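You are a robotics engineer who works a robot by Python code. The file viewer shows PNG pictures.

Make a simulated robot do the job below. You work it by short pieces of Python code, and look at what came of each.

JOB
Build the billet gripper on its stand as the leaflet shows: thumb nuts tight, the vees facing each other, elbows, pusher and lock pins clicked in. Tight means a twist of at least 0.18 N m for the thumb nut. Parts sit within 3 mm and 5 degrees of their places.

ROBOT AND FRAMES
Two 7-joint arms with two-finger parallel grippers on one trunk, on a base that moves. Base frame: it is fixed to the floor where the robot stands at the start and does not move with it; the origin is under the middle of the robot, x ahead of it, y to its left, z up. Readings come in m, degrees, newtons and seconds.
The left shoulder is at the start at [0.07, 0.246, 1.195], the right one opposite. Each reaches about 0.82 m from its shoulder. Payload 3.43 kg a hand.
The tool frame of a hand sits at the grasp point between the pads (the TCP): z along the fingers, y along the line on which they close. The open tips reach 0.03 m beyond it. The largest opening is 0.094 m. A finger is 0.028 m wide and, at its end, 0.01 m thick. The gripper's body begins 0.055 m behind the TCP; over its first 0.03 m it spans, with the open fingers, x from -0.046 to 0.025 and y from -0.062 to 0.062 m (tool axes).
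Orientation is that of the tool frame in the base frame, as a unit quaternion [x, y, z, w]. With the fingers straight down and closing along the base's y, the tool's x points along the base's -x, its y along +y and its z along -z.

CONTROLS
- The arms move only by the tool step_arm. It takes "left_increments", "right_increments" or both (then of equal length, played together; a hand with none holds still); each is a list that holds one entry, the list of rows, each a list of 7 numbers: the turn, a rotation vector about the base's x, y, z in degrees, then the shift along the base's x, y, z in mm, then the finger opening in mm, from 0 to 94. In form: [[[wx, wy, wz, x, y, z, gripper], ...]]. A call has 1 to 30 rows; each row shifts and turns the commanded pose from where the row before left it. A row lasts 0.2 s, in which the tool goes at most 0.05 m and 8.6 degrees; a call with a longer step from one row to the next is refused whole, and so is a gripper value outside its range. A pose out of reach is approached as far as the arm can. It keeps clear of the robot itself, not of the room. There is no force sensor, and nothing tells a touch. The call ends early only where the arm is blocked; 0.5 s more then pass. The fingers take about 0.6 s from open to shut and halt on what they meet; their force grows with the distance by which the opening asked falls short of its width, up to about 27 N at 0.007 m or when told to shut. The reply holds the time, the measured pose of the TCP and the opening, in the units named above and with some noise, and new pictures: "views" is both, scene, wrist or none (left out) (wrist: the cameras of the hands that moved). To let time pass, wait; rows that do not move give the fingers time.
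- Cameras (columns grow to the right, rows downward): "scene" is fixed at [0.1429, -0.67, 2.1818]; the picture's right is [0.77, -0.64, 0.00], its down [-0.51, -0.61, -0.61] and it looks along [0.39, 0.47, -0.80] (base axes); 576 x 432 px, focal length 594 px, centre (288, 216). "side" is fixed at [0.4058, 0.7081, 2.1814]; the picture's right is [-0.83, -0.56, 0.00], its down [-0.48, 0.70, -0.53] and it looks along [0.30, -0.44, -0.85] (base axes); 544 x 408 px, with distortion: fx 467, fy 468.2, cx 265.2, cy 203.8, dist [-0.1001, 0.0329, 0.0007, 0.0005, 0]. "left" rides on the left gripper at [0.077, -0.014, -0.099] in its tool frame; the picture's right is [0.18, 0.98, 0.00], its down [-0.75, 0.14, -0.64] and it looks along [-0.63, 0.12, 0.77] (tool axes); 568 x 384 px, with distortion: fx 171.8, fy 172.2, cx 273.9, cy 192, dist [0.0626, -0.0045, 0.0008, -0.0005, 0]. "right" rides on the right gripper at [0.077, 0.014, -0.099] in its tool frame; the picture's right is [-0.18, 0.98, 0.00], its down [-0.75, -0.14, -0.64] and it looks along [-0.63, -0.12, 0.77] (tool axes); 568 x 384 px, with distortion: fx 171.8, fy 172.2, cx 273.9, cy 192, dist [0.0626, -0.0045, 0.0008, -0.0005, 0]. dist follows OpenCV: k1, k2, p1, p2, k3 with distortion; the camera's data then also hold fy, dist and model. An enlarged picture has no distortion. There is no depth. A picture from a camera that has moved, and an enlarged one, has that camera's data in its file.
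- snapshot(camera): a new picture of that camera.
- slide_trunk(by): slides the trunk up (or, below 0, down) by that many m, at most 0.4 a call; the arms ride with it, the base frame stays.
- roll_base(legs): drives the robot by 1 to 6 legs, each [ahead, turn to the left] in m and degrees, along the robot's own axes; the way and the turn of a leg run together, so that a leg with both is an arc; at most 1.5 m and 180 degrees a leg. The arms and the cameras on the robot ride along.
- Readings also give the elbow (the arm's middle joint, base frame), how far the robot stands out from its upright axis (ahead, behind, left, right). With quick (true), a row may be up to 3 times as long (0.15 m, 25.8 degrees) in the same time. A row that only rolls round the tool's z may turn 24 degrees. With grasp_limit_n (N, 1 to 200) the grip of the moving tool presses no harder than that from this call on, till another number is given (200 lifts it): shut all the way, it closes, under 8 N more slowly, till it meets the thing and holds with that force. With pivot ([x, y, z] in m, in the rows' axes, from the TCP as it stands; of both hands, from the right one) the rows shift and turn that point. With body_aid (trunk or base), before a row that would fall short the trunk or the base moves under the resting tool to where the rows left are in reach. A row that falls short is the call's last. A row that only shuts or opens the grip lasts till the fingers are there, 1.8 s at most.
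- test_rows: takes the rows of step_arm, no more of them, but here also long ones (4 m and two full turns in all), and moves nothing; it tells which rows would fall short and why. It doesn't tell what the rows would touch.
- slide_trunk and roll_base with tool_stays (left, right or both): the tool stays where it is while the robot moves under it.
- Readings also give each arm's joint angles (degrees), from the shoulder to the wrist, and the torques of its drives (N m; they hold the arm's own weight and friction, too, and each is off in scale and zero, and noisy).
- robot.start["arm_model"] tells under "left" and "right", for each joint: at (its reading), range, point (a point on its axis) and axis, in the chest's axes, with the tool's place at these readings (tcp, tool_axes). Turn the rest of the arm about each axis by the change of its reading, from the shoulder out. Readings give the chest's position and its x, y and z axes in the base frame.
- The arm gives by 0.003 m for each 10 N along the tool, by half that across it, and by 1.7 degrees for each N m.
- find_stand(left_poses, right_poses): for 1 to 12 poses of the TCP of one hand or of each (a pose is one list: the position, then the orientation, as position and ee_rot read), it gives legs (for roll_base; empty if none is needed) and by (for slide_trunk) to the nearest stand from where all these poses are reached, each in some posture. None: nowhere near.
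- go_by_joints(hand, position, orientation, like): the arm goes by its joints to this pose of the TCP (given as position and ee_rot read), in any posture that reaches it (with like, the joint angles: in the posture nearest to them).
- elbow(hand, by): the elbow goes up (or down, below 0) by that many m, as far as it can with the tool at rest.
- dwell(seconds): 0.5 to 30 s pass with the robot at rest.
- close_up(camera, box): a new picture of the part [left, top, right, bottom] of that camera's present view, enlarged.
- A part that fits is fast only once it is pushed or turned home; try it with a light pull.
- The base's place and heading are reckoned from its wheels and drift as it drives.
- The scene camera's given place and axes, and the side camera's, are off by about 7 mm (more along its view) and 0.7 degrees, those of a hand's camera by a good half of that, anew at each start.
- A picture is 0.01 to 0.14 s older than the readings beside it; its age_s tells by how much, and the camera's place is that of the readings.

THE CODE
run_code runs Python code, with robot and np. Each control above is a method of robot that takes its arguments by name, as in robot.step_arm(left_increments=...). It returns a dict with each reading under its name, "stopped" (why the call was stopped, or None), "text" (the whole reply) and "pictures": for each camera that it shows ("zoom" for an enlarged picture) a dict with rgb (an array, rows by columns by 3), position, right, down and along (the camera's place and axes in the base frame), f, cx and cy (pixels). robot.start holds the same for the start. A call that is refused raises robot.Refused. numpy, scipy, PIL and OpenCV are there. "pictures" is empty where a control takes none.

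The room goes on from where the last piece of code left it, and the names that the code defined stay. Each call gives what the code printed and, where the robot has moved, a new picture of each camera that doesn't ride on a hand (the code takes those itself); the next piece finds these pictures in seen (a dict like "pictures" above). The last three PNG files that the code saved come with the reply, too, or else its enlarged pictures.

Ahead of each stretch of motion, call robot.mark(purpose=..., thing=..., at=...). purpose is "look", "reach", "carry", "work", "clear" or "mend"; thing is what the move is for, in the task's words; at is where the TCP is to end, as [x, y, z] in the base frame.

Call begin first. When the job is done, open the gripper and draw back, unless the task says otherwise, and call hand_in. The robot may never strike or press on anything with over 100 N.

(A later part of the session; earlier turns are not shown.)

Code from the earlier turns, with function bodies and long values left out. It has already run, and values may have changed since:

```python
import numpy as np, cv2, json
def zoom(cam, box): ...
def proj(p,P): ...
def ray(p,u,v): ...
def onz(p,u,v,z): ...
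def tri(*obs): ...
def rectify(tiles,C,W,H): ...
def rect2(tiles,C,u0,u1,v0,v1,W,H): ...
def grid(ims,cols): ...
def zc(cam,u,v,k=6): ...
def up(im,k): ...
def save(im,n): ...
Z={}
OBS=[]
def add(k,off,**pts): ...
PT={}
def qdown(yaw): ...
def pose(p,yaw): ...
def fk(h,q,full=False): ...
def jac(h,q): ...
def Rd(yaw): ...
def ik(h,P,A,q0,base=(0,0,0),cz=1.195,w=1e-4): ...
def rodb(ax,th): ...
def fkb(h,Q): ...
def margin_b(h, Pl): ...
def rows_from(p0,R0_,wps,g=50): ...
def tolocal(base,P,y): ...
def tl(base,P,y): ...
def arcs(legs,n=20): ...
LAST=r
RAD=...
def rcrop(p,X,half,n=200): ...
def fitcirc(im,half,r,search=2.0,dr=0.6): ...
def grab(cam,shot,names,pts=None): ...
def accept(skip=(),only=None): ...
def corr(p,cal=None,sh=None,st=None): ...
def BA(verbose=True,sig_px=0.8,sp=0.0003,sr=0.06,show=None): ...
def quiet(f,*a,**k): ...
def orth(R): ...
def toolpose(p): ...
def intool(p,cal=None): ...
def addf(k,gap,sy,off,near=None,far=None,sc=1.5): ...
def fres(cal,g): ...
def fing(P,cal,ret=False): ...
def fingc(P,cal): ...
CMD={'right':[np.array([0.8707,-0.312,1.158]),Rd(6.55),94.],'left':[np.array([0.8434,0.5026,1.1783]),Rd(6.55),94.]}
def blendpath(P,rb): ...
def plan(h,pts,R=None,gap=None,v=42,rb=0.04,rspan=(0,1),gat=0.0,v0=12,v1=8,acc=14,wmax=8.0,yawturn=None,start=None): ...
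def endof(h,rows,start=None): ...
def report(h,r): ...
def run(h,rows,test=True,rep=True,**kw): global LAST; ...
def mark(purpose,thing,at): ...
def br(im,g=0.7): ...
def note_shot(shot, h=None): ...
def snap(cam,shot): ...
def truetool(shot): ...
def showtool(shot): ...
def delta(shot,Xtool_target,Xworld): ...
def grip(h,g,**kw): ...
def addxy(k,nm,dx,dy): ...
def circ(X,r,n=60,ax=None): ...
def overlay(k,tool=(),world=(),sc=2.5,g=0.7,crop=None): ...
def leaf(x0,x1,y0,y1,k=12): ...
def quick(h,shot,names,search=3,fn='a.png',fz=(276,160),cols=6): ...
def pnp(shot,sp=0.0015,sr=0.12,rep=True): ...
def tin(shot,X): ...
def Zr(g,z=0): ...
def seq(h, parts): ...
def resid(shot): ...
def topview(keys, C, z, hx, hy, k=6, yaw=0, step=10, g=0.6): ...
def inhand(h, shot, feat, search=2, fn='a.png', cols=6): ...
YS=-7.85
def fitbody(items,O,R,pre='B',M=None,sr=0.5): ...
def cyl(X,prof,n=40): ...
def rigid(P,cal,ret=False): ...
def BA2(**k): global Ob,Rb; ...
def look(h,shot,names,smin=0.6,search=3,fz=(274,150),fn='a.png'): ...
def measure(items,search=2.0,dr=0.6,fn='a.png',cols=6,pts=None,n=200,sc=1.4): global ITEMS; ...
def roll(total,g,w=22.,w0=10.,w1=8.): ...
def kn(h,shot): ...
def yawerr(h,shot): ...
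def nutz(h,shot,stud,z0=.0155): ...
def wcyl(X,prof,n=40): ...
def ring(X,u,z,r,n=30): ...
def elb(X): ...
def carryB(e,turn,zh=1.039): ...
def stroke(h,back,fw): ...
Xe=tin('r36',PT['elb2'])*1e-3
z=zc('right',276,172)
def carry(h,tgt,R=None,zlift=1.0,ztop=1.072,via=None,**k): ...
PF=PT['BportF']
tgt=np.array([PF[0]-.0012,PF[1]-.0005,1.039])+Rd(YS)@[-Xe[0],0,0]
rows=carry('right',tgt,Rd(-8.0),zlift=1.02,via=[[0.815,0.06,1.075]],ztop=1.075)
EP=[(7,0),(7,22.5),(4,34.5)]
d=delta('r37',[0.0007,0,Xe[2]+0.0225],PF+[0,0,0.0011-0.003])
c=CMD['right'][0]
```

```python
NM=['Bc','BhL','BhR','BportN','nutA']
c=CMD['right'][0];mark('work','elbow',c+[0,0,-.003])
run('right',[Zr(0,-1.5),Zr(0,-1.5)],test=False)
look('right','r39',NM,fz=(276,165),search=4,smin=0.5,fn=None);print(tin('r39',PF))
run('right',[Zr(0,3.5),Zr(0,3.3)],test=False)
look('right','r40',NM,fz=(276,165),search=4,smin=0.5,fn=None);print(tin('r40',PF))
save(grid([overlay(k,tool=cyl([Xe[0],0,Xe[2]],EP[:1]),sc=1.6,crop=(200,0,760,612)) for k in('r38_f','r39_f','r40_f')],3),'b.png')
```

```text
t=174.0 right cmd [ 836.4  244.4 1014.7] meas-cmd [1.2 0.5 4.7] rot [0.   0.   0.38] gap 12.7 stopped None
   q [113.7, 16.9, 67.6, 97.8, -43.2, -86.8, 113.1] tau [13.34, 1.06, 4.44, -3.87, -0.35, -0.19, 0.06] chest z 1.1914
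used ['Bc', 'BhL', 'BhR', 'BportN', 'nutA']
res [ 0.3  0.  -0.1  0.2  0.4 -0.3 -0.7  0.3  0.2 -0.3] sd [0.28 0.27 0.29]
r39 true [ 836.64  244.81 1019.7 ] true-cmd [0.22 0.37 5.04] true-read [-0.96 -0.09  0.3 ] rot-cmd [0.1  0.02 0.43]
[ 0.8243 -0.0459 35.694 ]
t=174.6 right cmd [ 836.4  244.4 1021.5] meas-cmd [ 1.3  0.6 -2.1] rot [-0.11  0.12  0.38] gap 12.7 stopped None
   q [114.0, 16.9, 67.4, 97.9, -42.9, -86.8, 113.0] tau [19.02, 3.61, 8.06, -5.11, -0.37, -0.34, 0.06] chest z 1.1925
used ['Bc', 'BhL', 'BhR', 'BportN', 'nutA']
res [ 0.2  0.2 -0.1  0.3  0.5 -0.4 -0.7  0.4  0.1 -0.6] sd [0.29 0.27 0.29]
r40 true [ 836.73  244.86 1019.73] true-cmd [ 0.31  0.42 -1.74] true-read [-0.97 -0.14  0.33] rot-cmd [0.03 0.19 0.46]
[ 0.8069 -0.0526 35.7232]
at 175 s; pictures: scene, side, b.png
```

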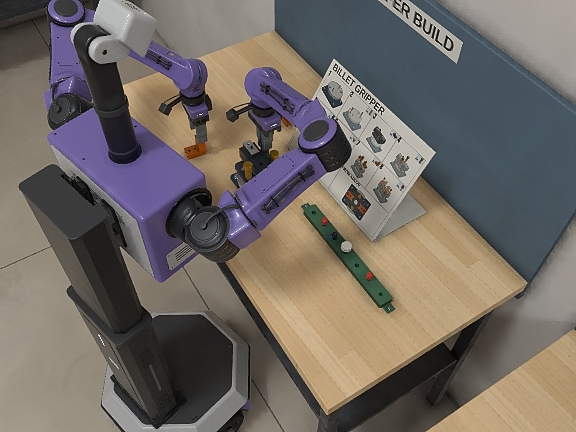

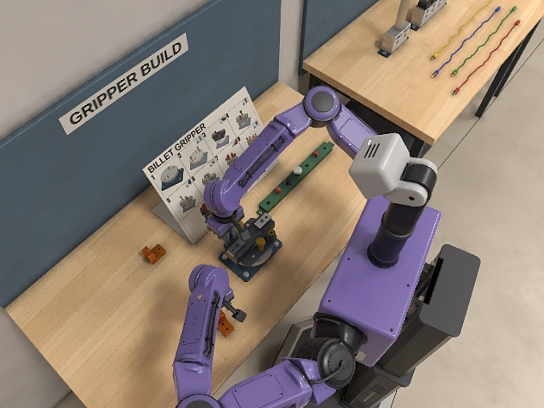

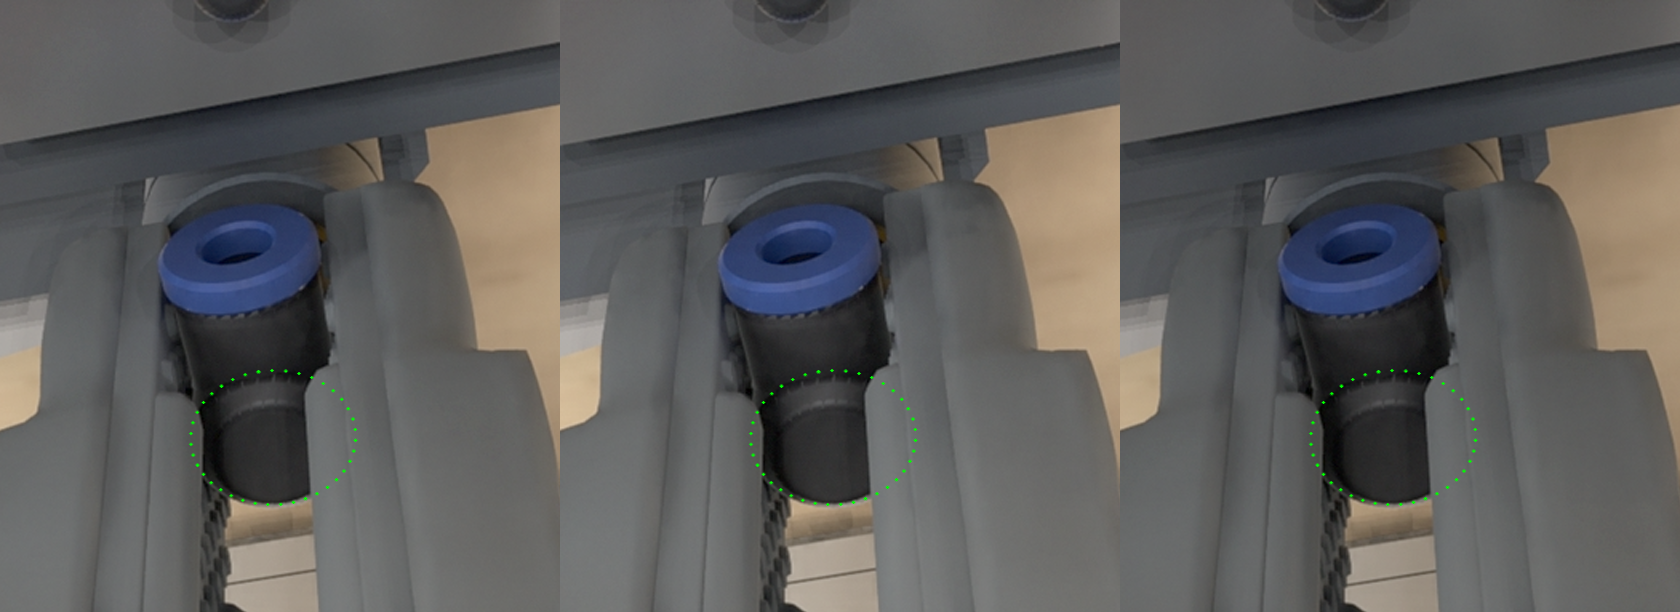

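```python
def leave_to(h,tgt,R,gopen,gnext,zup,via,zdown,thing_old,thing_new,**k):
    c=CMD[h][0];st=[c,CMD[h][1],gopen]
    rows=plan(h,[[c[0],c[1],zup]]+via+[[tgt[0],tgt[1],zdown],tgt],R,gnext,v=44,v0=7,v1=3,acc=10,rb=[0.02]+[0.08]*len(via)+[0.035],rspan=(0.1,0.8),gat=0.25,start=st,**k)
    t=robot.test_rows(**{h+'_increments':[rows]})['text']
    if 'every row' not in t:raise RuntimeError(t)
    mark('clear',thing_old,[c[0],c[1],zup]);run(h,[Zr(gopen)],test=False,rep=False)
    mark('reach',thing_new,tgt);run(h,rows)
E=PT['elb1'];tgt=E+[0,0,0.0135]-np.array([.0008,0.0002,-.0008])
leave_to('right',tgt,Rd(-8.2),26,30,1.062,[[0.83,0.08,1.055]],0.995,'elbow','second elbow')
look('right','r41',['elb1','red1','push','red2','scr1'],fz=(276,172));Xe=tin('r41',PT['elb1'])*1e-3;print(Xe*1e3)
for cam,sh,uv in(('side','d',(250,238)),('scene','s',(260,168))):
    z=zc(cam,*uv);z['cam']=cam;z['shot']=sh;Z[sh+'_asm2']=z
save(grid([up(br(Z[k]['rgb']),1.5) for k in('d_asm2','s_asm2')],2),'c.png')
```

```text
t=178.8 right cmd [824.1 -64.1 932.2] meas-cmd [ 1.9 -2.3 -0.9] rot [0.01 0.11 0.18] gap 29.6 stopped None
   q [112.1, 76.1, 53.8, 123.4, -67.4, -89.3, 87.1] tau [11.24, -2.52, 8.32, -0.89, -0.04, 0.02, 0.03] chest z 1.1926
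used ['elb1', 'red1', 'push', 'scr1']
res [ 0.7  0.5  0.1  0.1 -0.5 -0.6 -0.3 -0.1] sd [0.29 0.3  0.27]
r41 true [824.76 -65.56 932.91] true-cmd [ 0.64 -1.46  0.74] true-read [-1.24  0.84  1.61] rot-cmd [-0.1   0.04  0.16]
[ 0.0644  1.6895 15.0416]
at 179 s; pictures: scene, side, a.png, c.png
```

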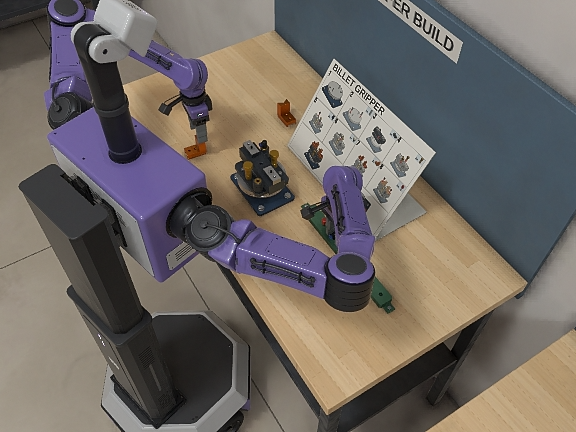

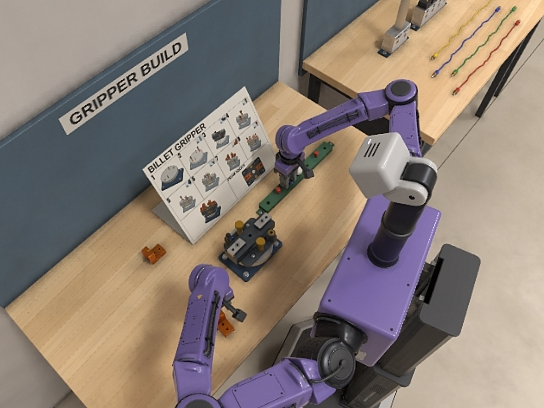

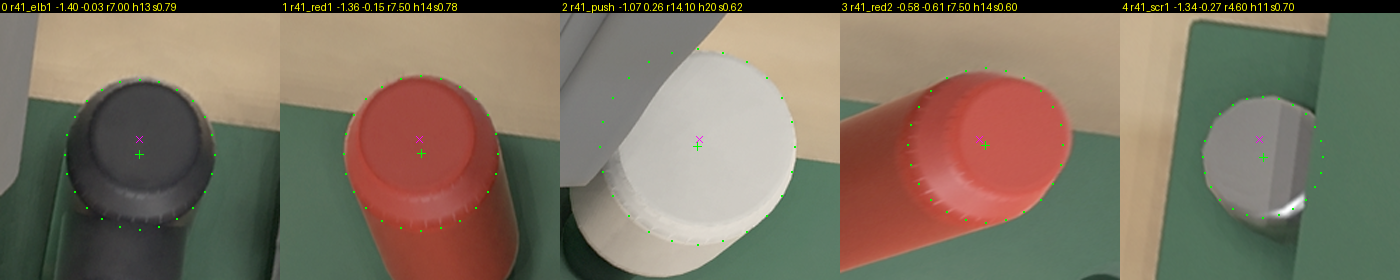

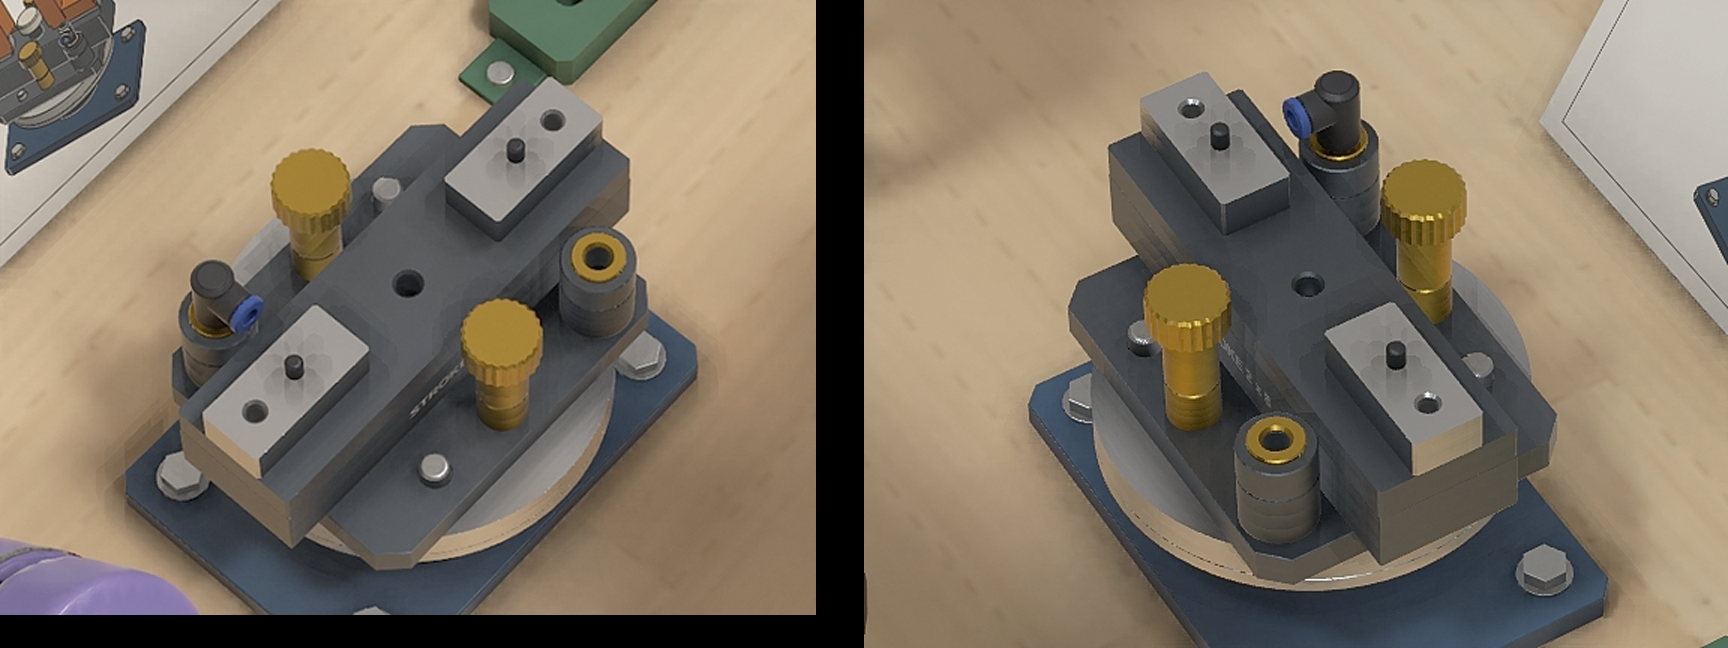

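```python
PT['nutB']=np.array([*PT['studB'][:2],PT['nutA'][2]]);RAD['nutB']=12
PT['elbF']=PT['BportF']+[0,0,.0226];RAD['elbF']=7
it=[(k,n) for k in('d_asm2','s_asm2') for n in('nutB','elbF')];measure(it,search=2.5,dr=0,fn=None);accept()
OBS[:]=[o for o in OBS if Z[o[0]]['shot'] not in('r35','r38','r39','r40')]
d=CMD['right'][1]@[0,0.0016,0.0016]*1e3
run('right',[[0,0,0,*map(float,d),30.]],test=False,rep=False)
look('right','r42',['elb1','red1','scr1'],fz=(276,172),fn=None);Xe=tin('r42',PT['elb1'])*1e-3;print(Xe*1e3)
grip('right',0)
assert 0.011<LAST['right_finger_gap']<0.015
PN=PT['BportN'];tgt=np.array([PN[0]-.0008,PN[1]-.0003,PN[2]+Xe[2]+0.0415])+Rd(YS)@[-Xe[0],0,0]
rows=carry('right',tgt,Rd(-8.3),zlift=1.02,via=[[0.76,0.08,1.062]],ztop=1.062)
mark('carry','second elbow',tgt-[0,0,.018])
run('right',rows)
look('right','r43',['Bc','BhL','BhR','nutA','nutB','boltLN','boltRN','boltRF','scr1','dA'][:-1],fz=(276,165),search=4,smin=0.5)
print(tin('r43',PN))
save(overlay('r43_f',tool=cyl([Xe[0],0,Xe[2]],EP),world=[circ(PN,.0041),circ(PN+[0,0,.001],.009)],sc=2,crop=(250,0,950,766)),'b.png')
```

```text
0 d_asm2 nutB 0.09 -0.13 r 12.0 s 0.66
1 d_asm2 elbF 0.27 -0.0 r 7.0 s 0.94
2 s_asm2 nutB -0.4 0.22 r 12.0 s 0.56
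3 s_asm2 elbF 0.33 0.27 r 7.0 s 0.98
used ['elb1', 'red1', 'scr1']
res [ 0.1  0.5 -0.  -0.2 -0.1 -0.4] sd [0.35 0.31 0.37]
r42 true [825.42 -63.61 930.49] true-cmd [ 1.07 -1.1  -0.07] true-read [-1.88 -0.21  0.79] rot-cmd [-0.12  0.03  0.19]
[ 0.4473 -0.3279 12.629 ]
t=179.9 right cmd [824.4 -62.5 930.6] meas-cmd [ 3.2 -0.8 -1.1] rot [-0.11  0.12  0.18] gap 12.6 stopped None
   q [111.8, 75.4, 53.7, 123.2, -67.8, -88.7, 87.2] tau [11.49, -3.32, 8.44, -1.45, 0.07, -0.06, 0.1] chest z 1.1926
t=183.0 right cmd [ 745.   160.2 1038. ] meas-cmd [ 1.4 -0.5 -0.3] rot [-0.11  0.01  0.28] gap 12.6 stopped None
   q [122.5, 35.6, 67.0, 127.1, -44.9, -86.6, 122.9] tau [13.3, 0.77, 7.6, -3.95, -0.01, 0.01, 0.09] chest z 1.1906
used ['Bc', 'BhL', 'nutA', 'nutB', 'boltLN', 'boltRN']
res [ 0.1 -0.9 -1.2 -1.   1.9  0.2 -1.4  5.8  0.1 -0.3  0.5 -0.3] sd [0.41 0.38 0.34]
r43 true [ 745.58  160.13 1037.88] true-cmd [ 0.6  -0.04 -0.16] true-read [-0.82  0.43  0.18] rot-cmd [-0.09 -0.03  0.21]
[ 0.3362  0.4432 53.9632]
at 183 s; pictures: scene, side, a.png, b.png
```

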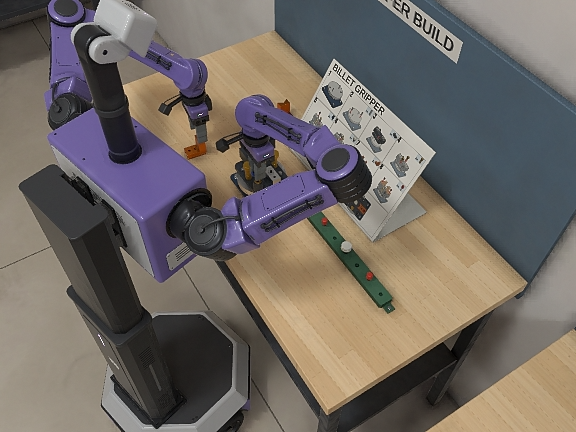

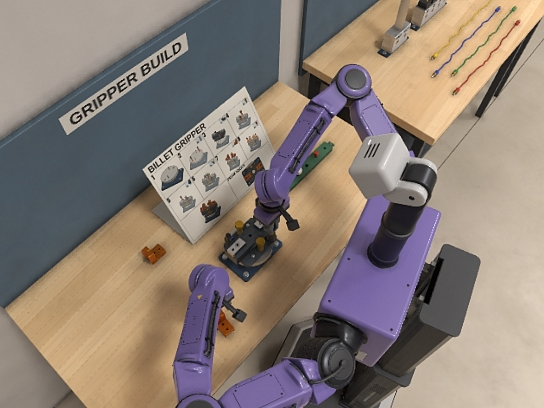

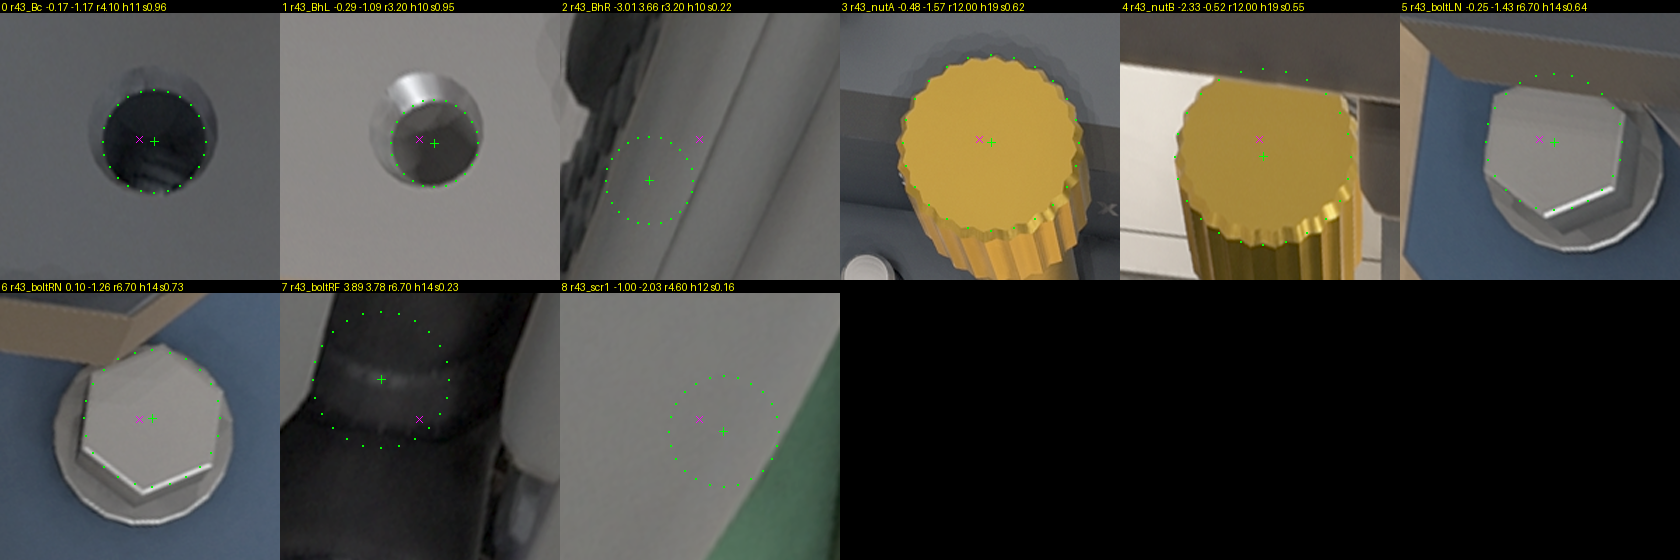

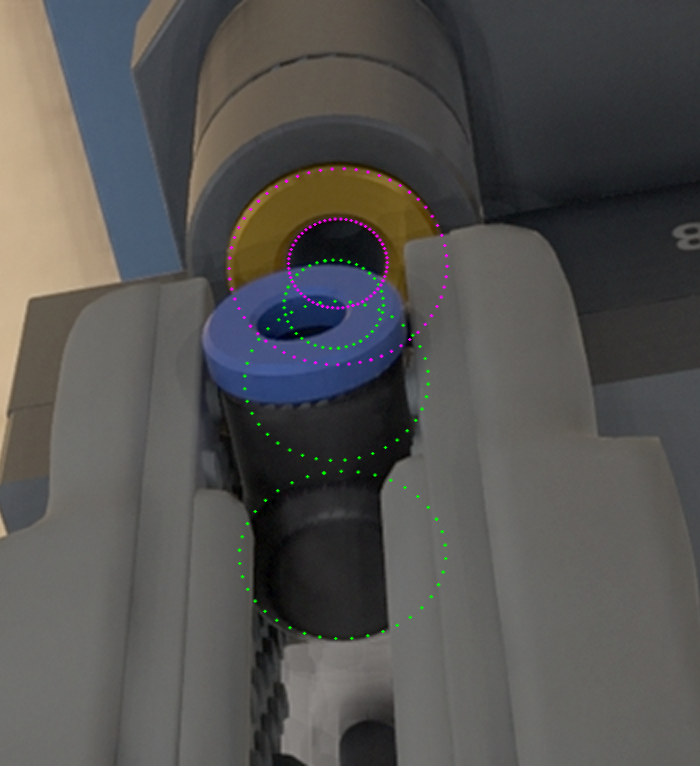

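```python
OBS[:]=[o for o in OBS if not(Z[o[0]]['shot']=='r43' and o[1]=='nutB')];pnp('r43')
d=delta('r43',[0.0003,0,Xe[2]+0.0226],PN+[0,0,-0.0045]);print(d)
c=CMD['right'][0]
mark('carry','second elbow',c+d)
run('right',plan('right',[c+[d[0],d[1],-0.003],c+d],v=4.5,v0=3,v1=2,acc=1.2,rb=0.001))
NM=['Bc','BhL','nutA','boltRN']
look('right','r44',NM,fz=(276,165),search=4,smin=0.5,fn=None);print(tin('r44',PN))
pre=(truetool('r44')[0]-CMD['right'][0])[2]*1e3
mark('work','second elbow',c+d+[0,0,.006])
run('right',[Zr(0,(pre+1.9)/2)]*2,test=False)
look('right','r45',NM,fz=(276,165),search=4,smin=0.5,fn=None);print(tin('r45',PN))
save(grid([overlay(k,tool=cyl([Xe[0],0,Xe[2]],EP[:1]),sc=1.6,crop=(200,0,760,612)) for k in('r43_f','r44_f','r45_f')],3),'b.png')
```

```text
res [-0.5 -0.1 -0.8 -0.1  1.4  0.4  0.3  0.  -0.4 -0.4] sd [0.42 0.36 0.33]
r43 true [ 745.93  160.31 1037.43] true-cmd [ 0.95  0.14 -0.61] true-read [-0.47  0.61 -0.27] rot-cmd [-0.11  0.03  0.25]
[-0.0003  0.0002 -0.0228]
t=184.8 right cmd [ 744.7  160.4 1015.3] meas-cmd [2.3 0.4 3.6] rot [0.   0.   0.28] gap 12.6 stopped None
   q [120.9, 34.9, 65.2, 127.3, -48.6, -83.9, 122.7] tau [10.41, -0.12, 3.93, -3.36, -0.19, -0.07, 0.06] chest z 1.1915
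used ['Bc', 'BhL', 'nutA', 'boltRN']
res [-0.2 -0.2 -0.4 -0.1  0.5  0.6 -0.1 -0.4] sd [0.38 0.34 0.32]
r44 true [ 745.72  160.47 1019.08] true-cmd [1.02 0.05 3.83] true-read [-1.28 -0.33  0.18] rot-cmd [-0.   -0.03  0.35]
[ 0.4041  0.015  35.1677]
t=185.9 right cmd [ 744.7  160.4 1021. ] meas-cmd [ 1.6  1.4 -0.4] rot [-0.11  0.01  0.28] gap 12.6 stopped None
   q [120.7, 35.2, 66.1, 127.3, -47.9, -85.1, 123.2] tau [14.06, 0.96, 8.04, -4.16, 0.09, -0.09, 0.12] chest z 1.1899
used ['Bc', 'BhL', 'nutA', 'boltRN']
res [-0.9 -0.5 -0.4 -0.3  2.1  1.3 -0.5 -0.5] sd [0.44 0.4  0.34]
r45 true [ 746.05  160.79 1021.25] true-cmd [1.35 0.37 0.27] true-read [-0.25 -1.01  0.65] rot-cmd [-0.13  0.17  0.27]
[ 0.572  -0.2536 37.3406]
at 186 s; pictures: scene, side, b.png
```

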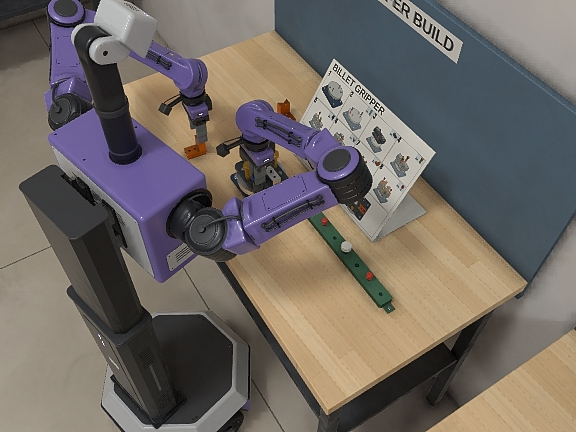

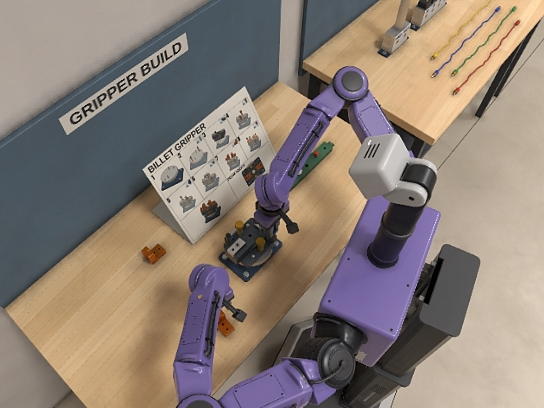

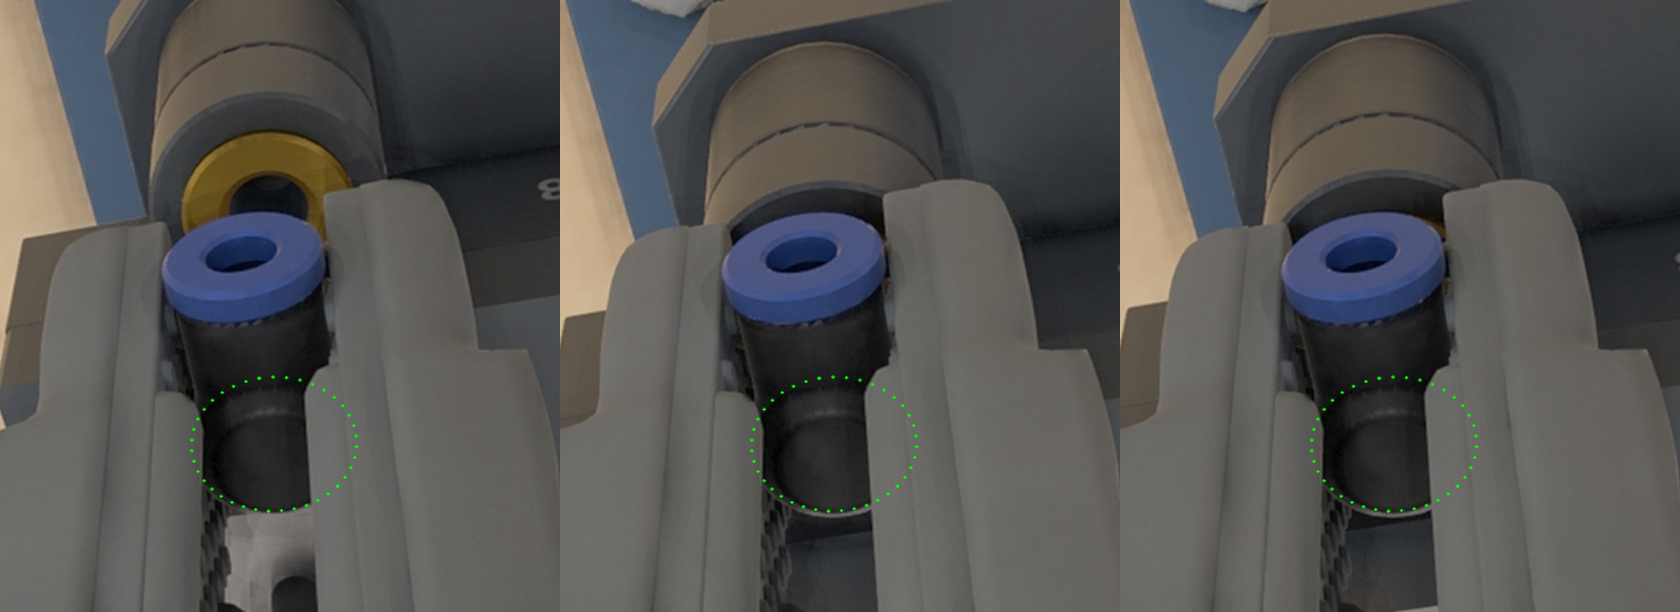

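```python
mark('work','second elbow',CMD['right'][0]+[0,0,-.0082])
run('right',[Zr(0,-3.2),Zr(0,-3),Zr(0,-2),Zr(0,0)],test=False)
look('right','r46',NM,fz=(276,165),search=4,smin=0.5,fn=None);print(tin('r46',PN))
pre=(truetool('r46')[0]-CMD['right'][0])[2]*1e3
run('right',[Zr(0,(pre+1.9)/2)]*2,test=False)
look('right','r47',NM,fz=(276,165),search=4,smin=0.5,fn=None);print(tin('r47',PN))
save(grid([overlay(k,tool=cyl([Xe[0],0,Xe[2]],EP[:1]),sc=1.6,crop=(200,0,760,612)) for k in('r44_f','r46_f','r47_f')],3),'b.png')
```

```text
t=186.8 right cmd [ 744.7  160.4 1012.8] meas-cmd [1.8 0.3 5.1] rot [ 0.11 -0.01  0.39] gap 12.6 stopped None
   q [120.5, 35.0, 65.7, 127.2, -48.6, -84.6, 123.1] tau [8.78, -2.01, 2.41, -2.15, 0.05, 0.41, 0.04] chest z 1.1913
used ['Bc', 'BhL', 'nutA', 'boltRN']
res [-0.1 -0.2 -0.1 -0.5  0.2  0.9 -0.  -0.3] sd [0.39 0.33 0.31]
r46 true [ 745.63  160.51 1019.05] true-cmd [0.92 0.09 6.27] true-read [-0.87 -0.19  1.15] rot-cmd [-0.02 -0.14  0.22]
[ 0.377  -0.0151 35.1373]
t=187.6 right cmd [ 744.7  160.4 1021. ] meas-cmd [ 1.9  0.3 -3.1] rot [0.01 0.11 0.28] gap 12.6 stopped None
   q [121.0, 34.9, 65.6, 127.4, -48.1, -84.5, 123.1] tau [15.63, 0.06, 9.2, -4.01, 0.27, 0.25, 0.11] chest z 1.1892
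used ['Bc', 'BhL', 'nutA', 'boltRN']
res [-0.4 -0.3 -0.1 -0.3  0.3  0.7  0.  -0.2] sd [0.38 0.33 0.31]
r47 true [ 745.85  160.57 1019.1 ] true-cmd [ 1.14  0.15 -1.85] true-read [-0.75 -0.13  1.2 ] rot-cmd [-0.12  0.1   0.29]
[ 0.4484 -0.0241 35.1896]
at 188 s; pictures: scene, side, b.png
```

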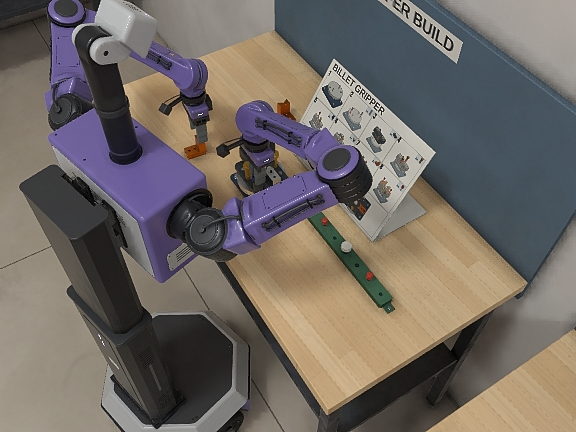

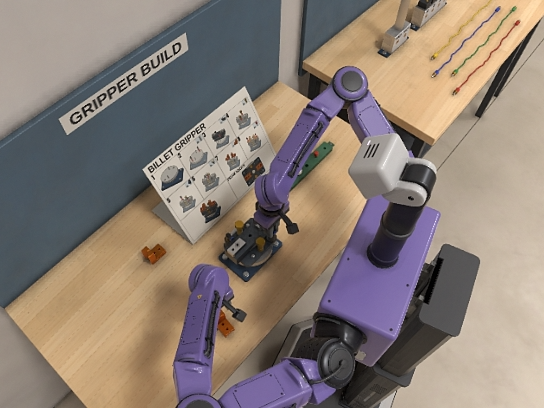

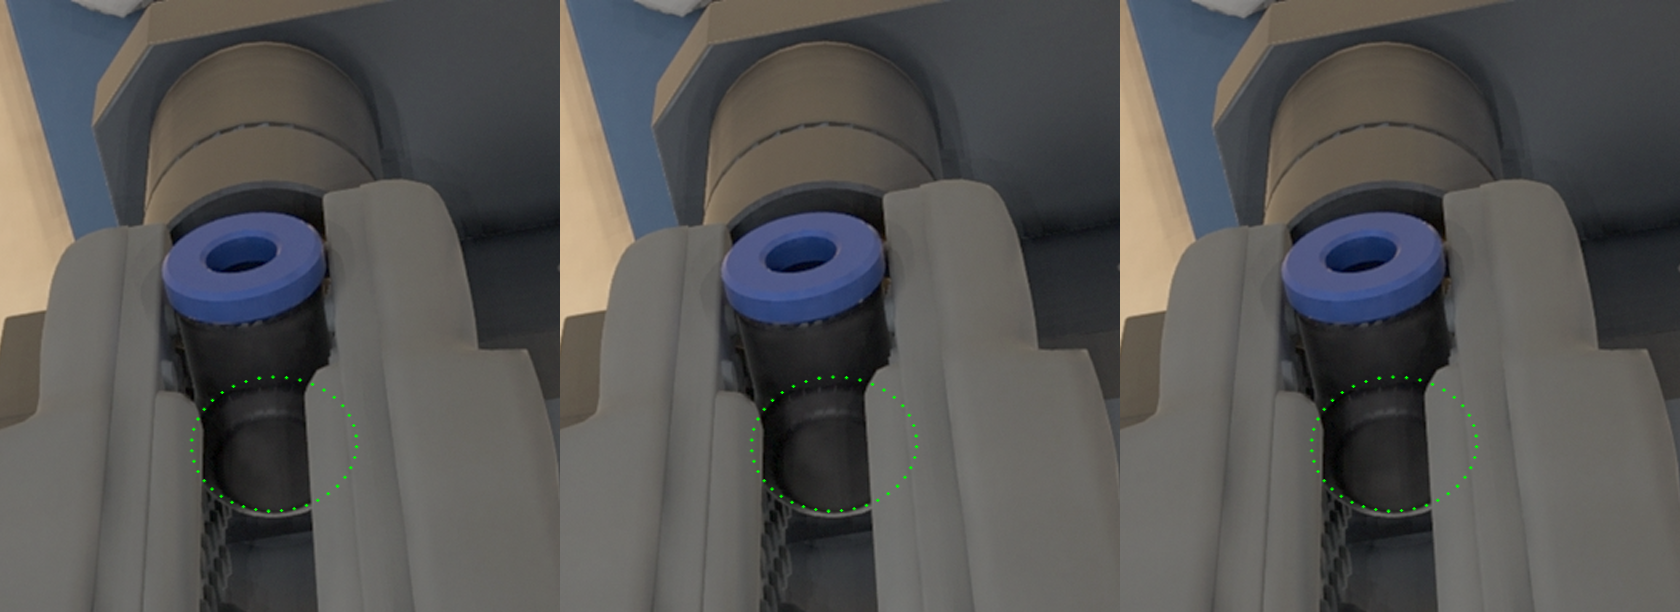

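```python
OBS[:]=[o for o in OBS if Z[o[0]]['shot'] not in('r42','r44','r45','r46','r47')]
E=PT['push'];tgt=E+[0,0,0.0168]-np.array([.0009,-0.0008,0])
leave_to('right',tgt,Rd(-8.2),26,44,1.06,[[0.775,0.04,1.055]],1.0,'second elbow','pusher')
look('right','r48',['push','red1','red2','scr1','scr2'],fz=(276,172),smin=0.55);Xp=tin('r48',PT['push'])*1e-3;print(Xp*1e3)
PP=[(14.1,0),(14.1,10.5),(8,27.4),(4,39.4)]
save(overlay('r48_f',tool=cyl(Xp,PP),sc=2),'b.png')
```

```text
t=191.7 right cmd [ 817.1 -112.8  939.3] meas-cmd [-0.3 -1.8 -0.1] rot [0.   0.   0.18] gap 43.5 stopped None
   q [120.9, 86.3, 47.6, 124.3, -66.3, -95.1, 81.1] tau [9.38, -5.2, 8.56, -1.19, 0.11, -0.02, 0.07] chest z 1.1886
used ['push', 'red1', 'red2']
res [-0.5  1.3  0.2 -0.7  0.4 -0.8] sd [0.3  0.34 0.26]
r48 true [ 815.96 -113.88  939.6 ] true-cmd [-1.18 -1.04  0.29] true-read [-0.84  0.72  0.4 ] rot-cmd [ 0.05 -0.07  0.19]
[-2.0047  0.5136 17.0903]
at 192 s; pictures: scene, side, a.png, b.png
```

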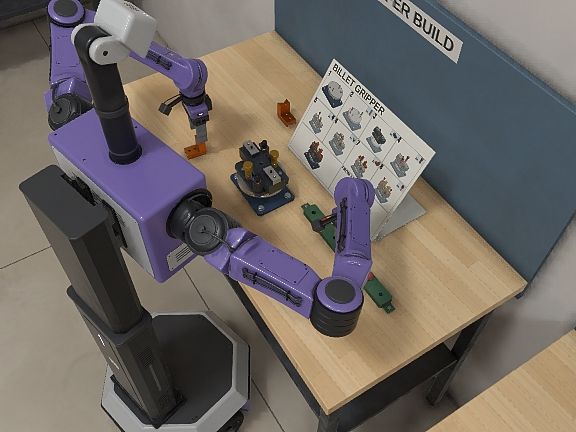

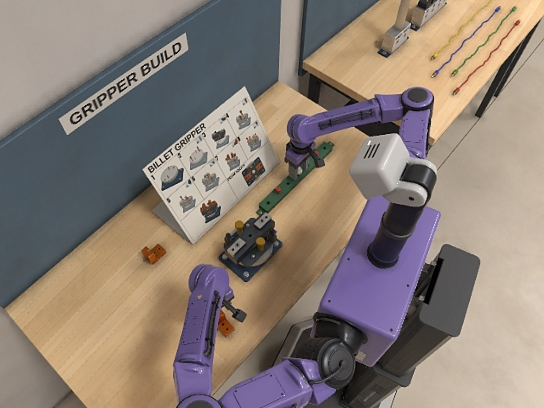

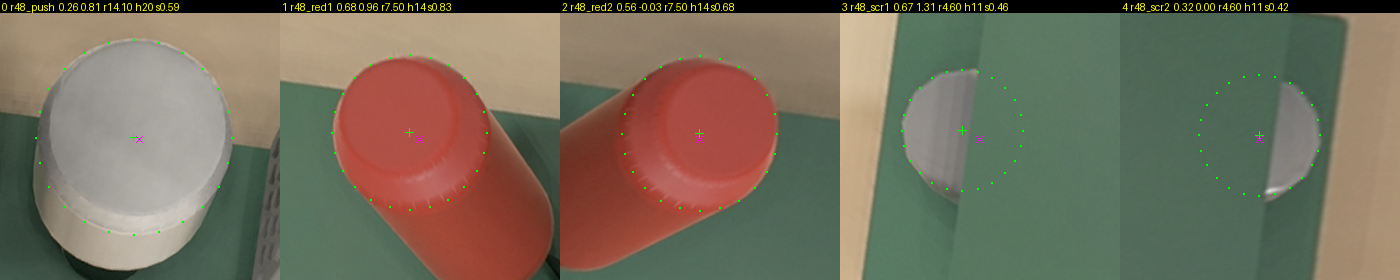

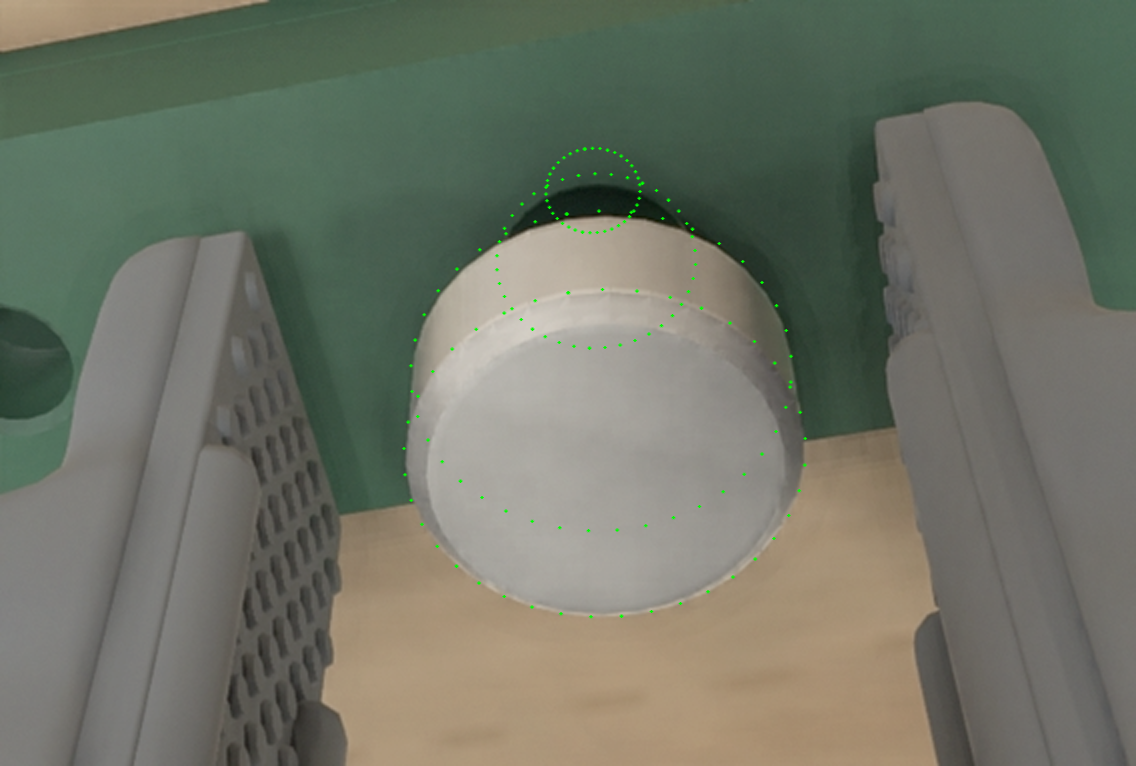

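```python
PT['elbN']=PT['BportN']+[0,0,.0226];RAD['elbN']=7
for cam,sh,uv in(('side','d',(250,238)),('scene','s',(260,168))):
    z=zc(cam,*uv);z['cam']=cam;z['shot']=sh;Z[sh+'_asm3']=z
measure([(k,'elbN') for k in('d_asm3','s_asm3')],search=2.5,dr=0,fn=None);accept()
grip('right',0)
assert 0.025<LAST['right_finger_gap']<0.030
PC=PT['Bc'];tgt=np.array([PC[0]-.0005,PC[1]-.0002,1.048])+Rd(YS)@[-Xp[0],0,0]
rows=carry('right',tgt,Rd(-8.2),zlift=1.03,via=[[0.80,0.07,1.08]],ztop=1.08)
mark('carry','pusher',tgt-[0,0,.018])
run('right',rows)
look('right','r49',['BhL','BhR','nutA','elbN','elbF','boltLN','boltRN','scr1','Bc'],fz=(276,165),search=4,smin=0.55)
print(tin('r49',PC));Fp=inhand('right','r49',{'push':Xp},fn=None);print(Fp)
save(overlay('r49_f',tool=cyl([Xp[0],0,Xp[2]],PP),world=[circ(PC,.0041)],sc=2),'b.png')
```

```text
0 d_asm3 elbN 0.12 0.08 r 7.0 s 0.57
1 s_asm3 elbN 0.5 0.03 r 7.0 s 0.42
t=192.2 right cmd [ 817.1 -112.8  939.3] meas-cmd [ 0.2 -1.6 -0.3] rot [0.   0.   0.18] gap 26.5 stopped None
   q [120.9, 86.1, 47.6, 124.1, -66.3, -94.9, 81.0] tau [9.87, -5.37, 8.61, -1.5, 0.12, -0.01, 0.06] chest z 1.1886
t=195.7 right cmd [ 788.1  202.8 1048. ] meas-cmd [ 1.  -0.3 -0.5] rot [0.   0.   0.18] gap 26.5 stopped None
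   q [120.6, 26.6, 68.2, 113.4, -41.4, -87.7, 118.5] tau [15.12, 2.08, 7.93, -4.35, -0.02, 0.02, 0.03] chest z 1.1911
used ['BhL', 'BhR', 'elbN', 'elbF']
res [ 0.3  0.3  0.2  0.1 -0.3  0.2 -0.2 -0.7] sd [0.33 0.38 0.29]
r49 true [ 788.76  202.6  1047.54] true-cmd [ 0.62 -0.18 -0.46] true-read [-0.34  0.1   0.04] rot-cmd [-0.03 -0.09  0.17]
[-1.7271  0.3907 63.6509]
{'push': array([-0.0016, -0.    ,  0.0171])}
at 196 s; pictures: scene, side, a.png, b.png
```

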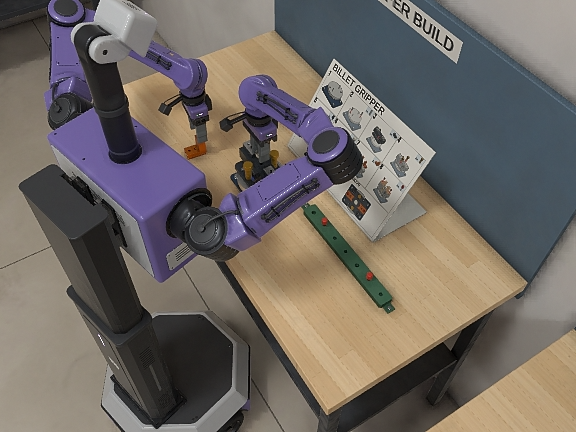

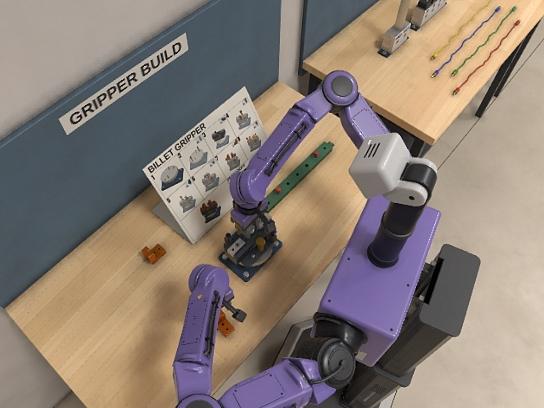

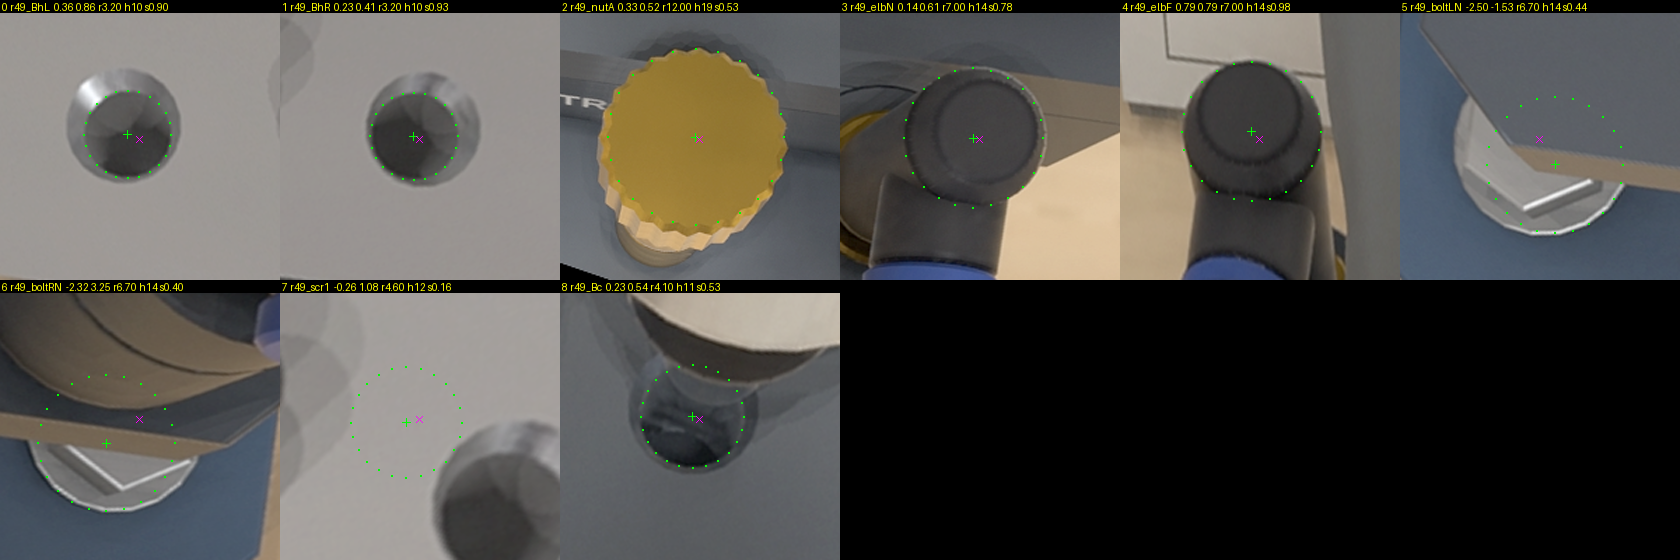

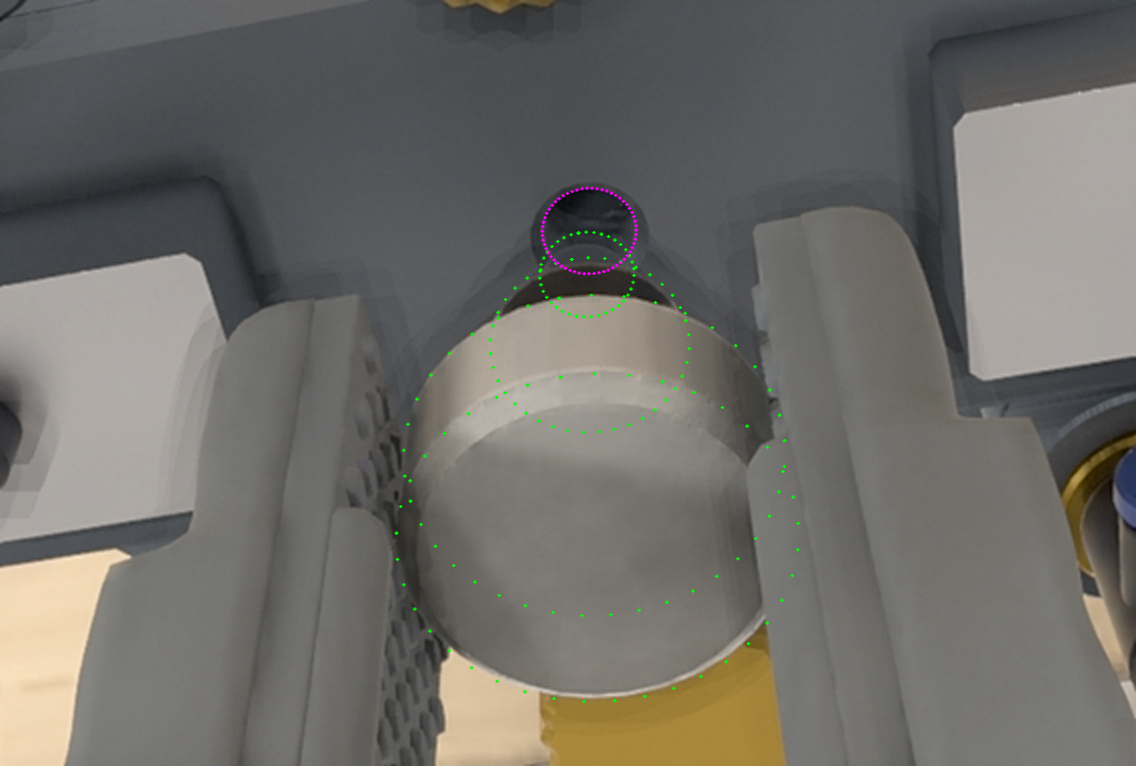

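```python
d=delta('r49',[-0.0017,0,Xp[2]+0.027],PC+[0,0,0.0011-0.0065]);print(d)
c=CMD['right'][0]
mark('carry','pusher',c+d)
run('right',plan('right',[c+[d[0],d[1],-0.003],c+d],v=4.5,v0=3,v1=2,acc=1.2,rb=0.001))
NM=['BhL','BhR','elbN','elbF']
look('right','r50',NM,fz=(276,165),search=4,smin=0.55,fn=None);print(tin('r50',PC),inhand('right','r50',{'push':Xp},fn=None))
pre=(truetool('r50')[0]-CMD['right'][0])[2]*1e3
save(grid([overlay(k,tool=cyl([-.0017,0,Xp[2]],PP[:1]),sc=1.6,crop=(200,0,760,612)) for k in('r49_f','r50_f')],3),'b.png')
```

```text
[ 0.0001  0.0004 -0.025 ]
t=197.5 right cmd [ 788.3  203.2 1023. ] meas-cmd [ 1.6 -0.5  6.5] rot [0.   0.   0.18] gap 26.5 stopped None
   q [118.4, 26.1, 67.2, 113.5, -44.7, -85.7, 118.6] tau [9.95, -0.22, 3.94, -2.31, 0.08, 0.2, 0.16] chest z 1.1912
used ['BhL', 'BhR', 'elbN', 'elbF']
res [ 0.6  0.8  0.   0.1 -0.1  0.  -0.4 -1. ] sd [0.29 0.35 0.27]
r50 true [ 789.13  202.94 1028.26] true-cmd [ 0.88 -0.21  5.23] true-read [-0.77  0.24 -1.24] rot-cmd [ 0.   -0.16  0.25]
[-1.3902 -0.0434 44.3781] {'push': array([-0.0015,  0.0002,  0.0171])}
at 198 s; pictures: scene, side, b.png
```

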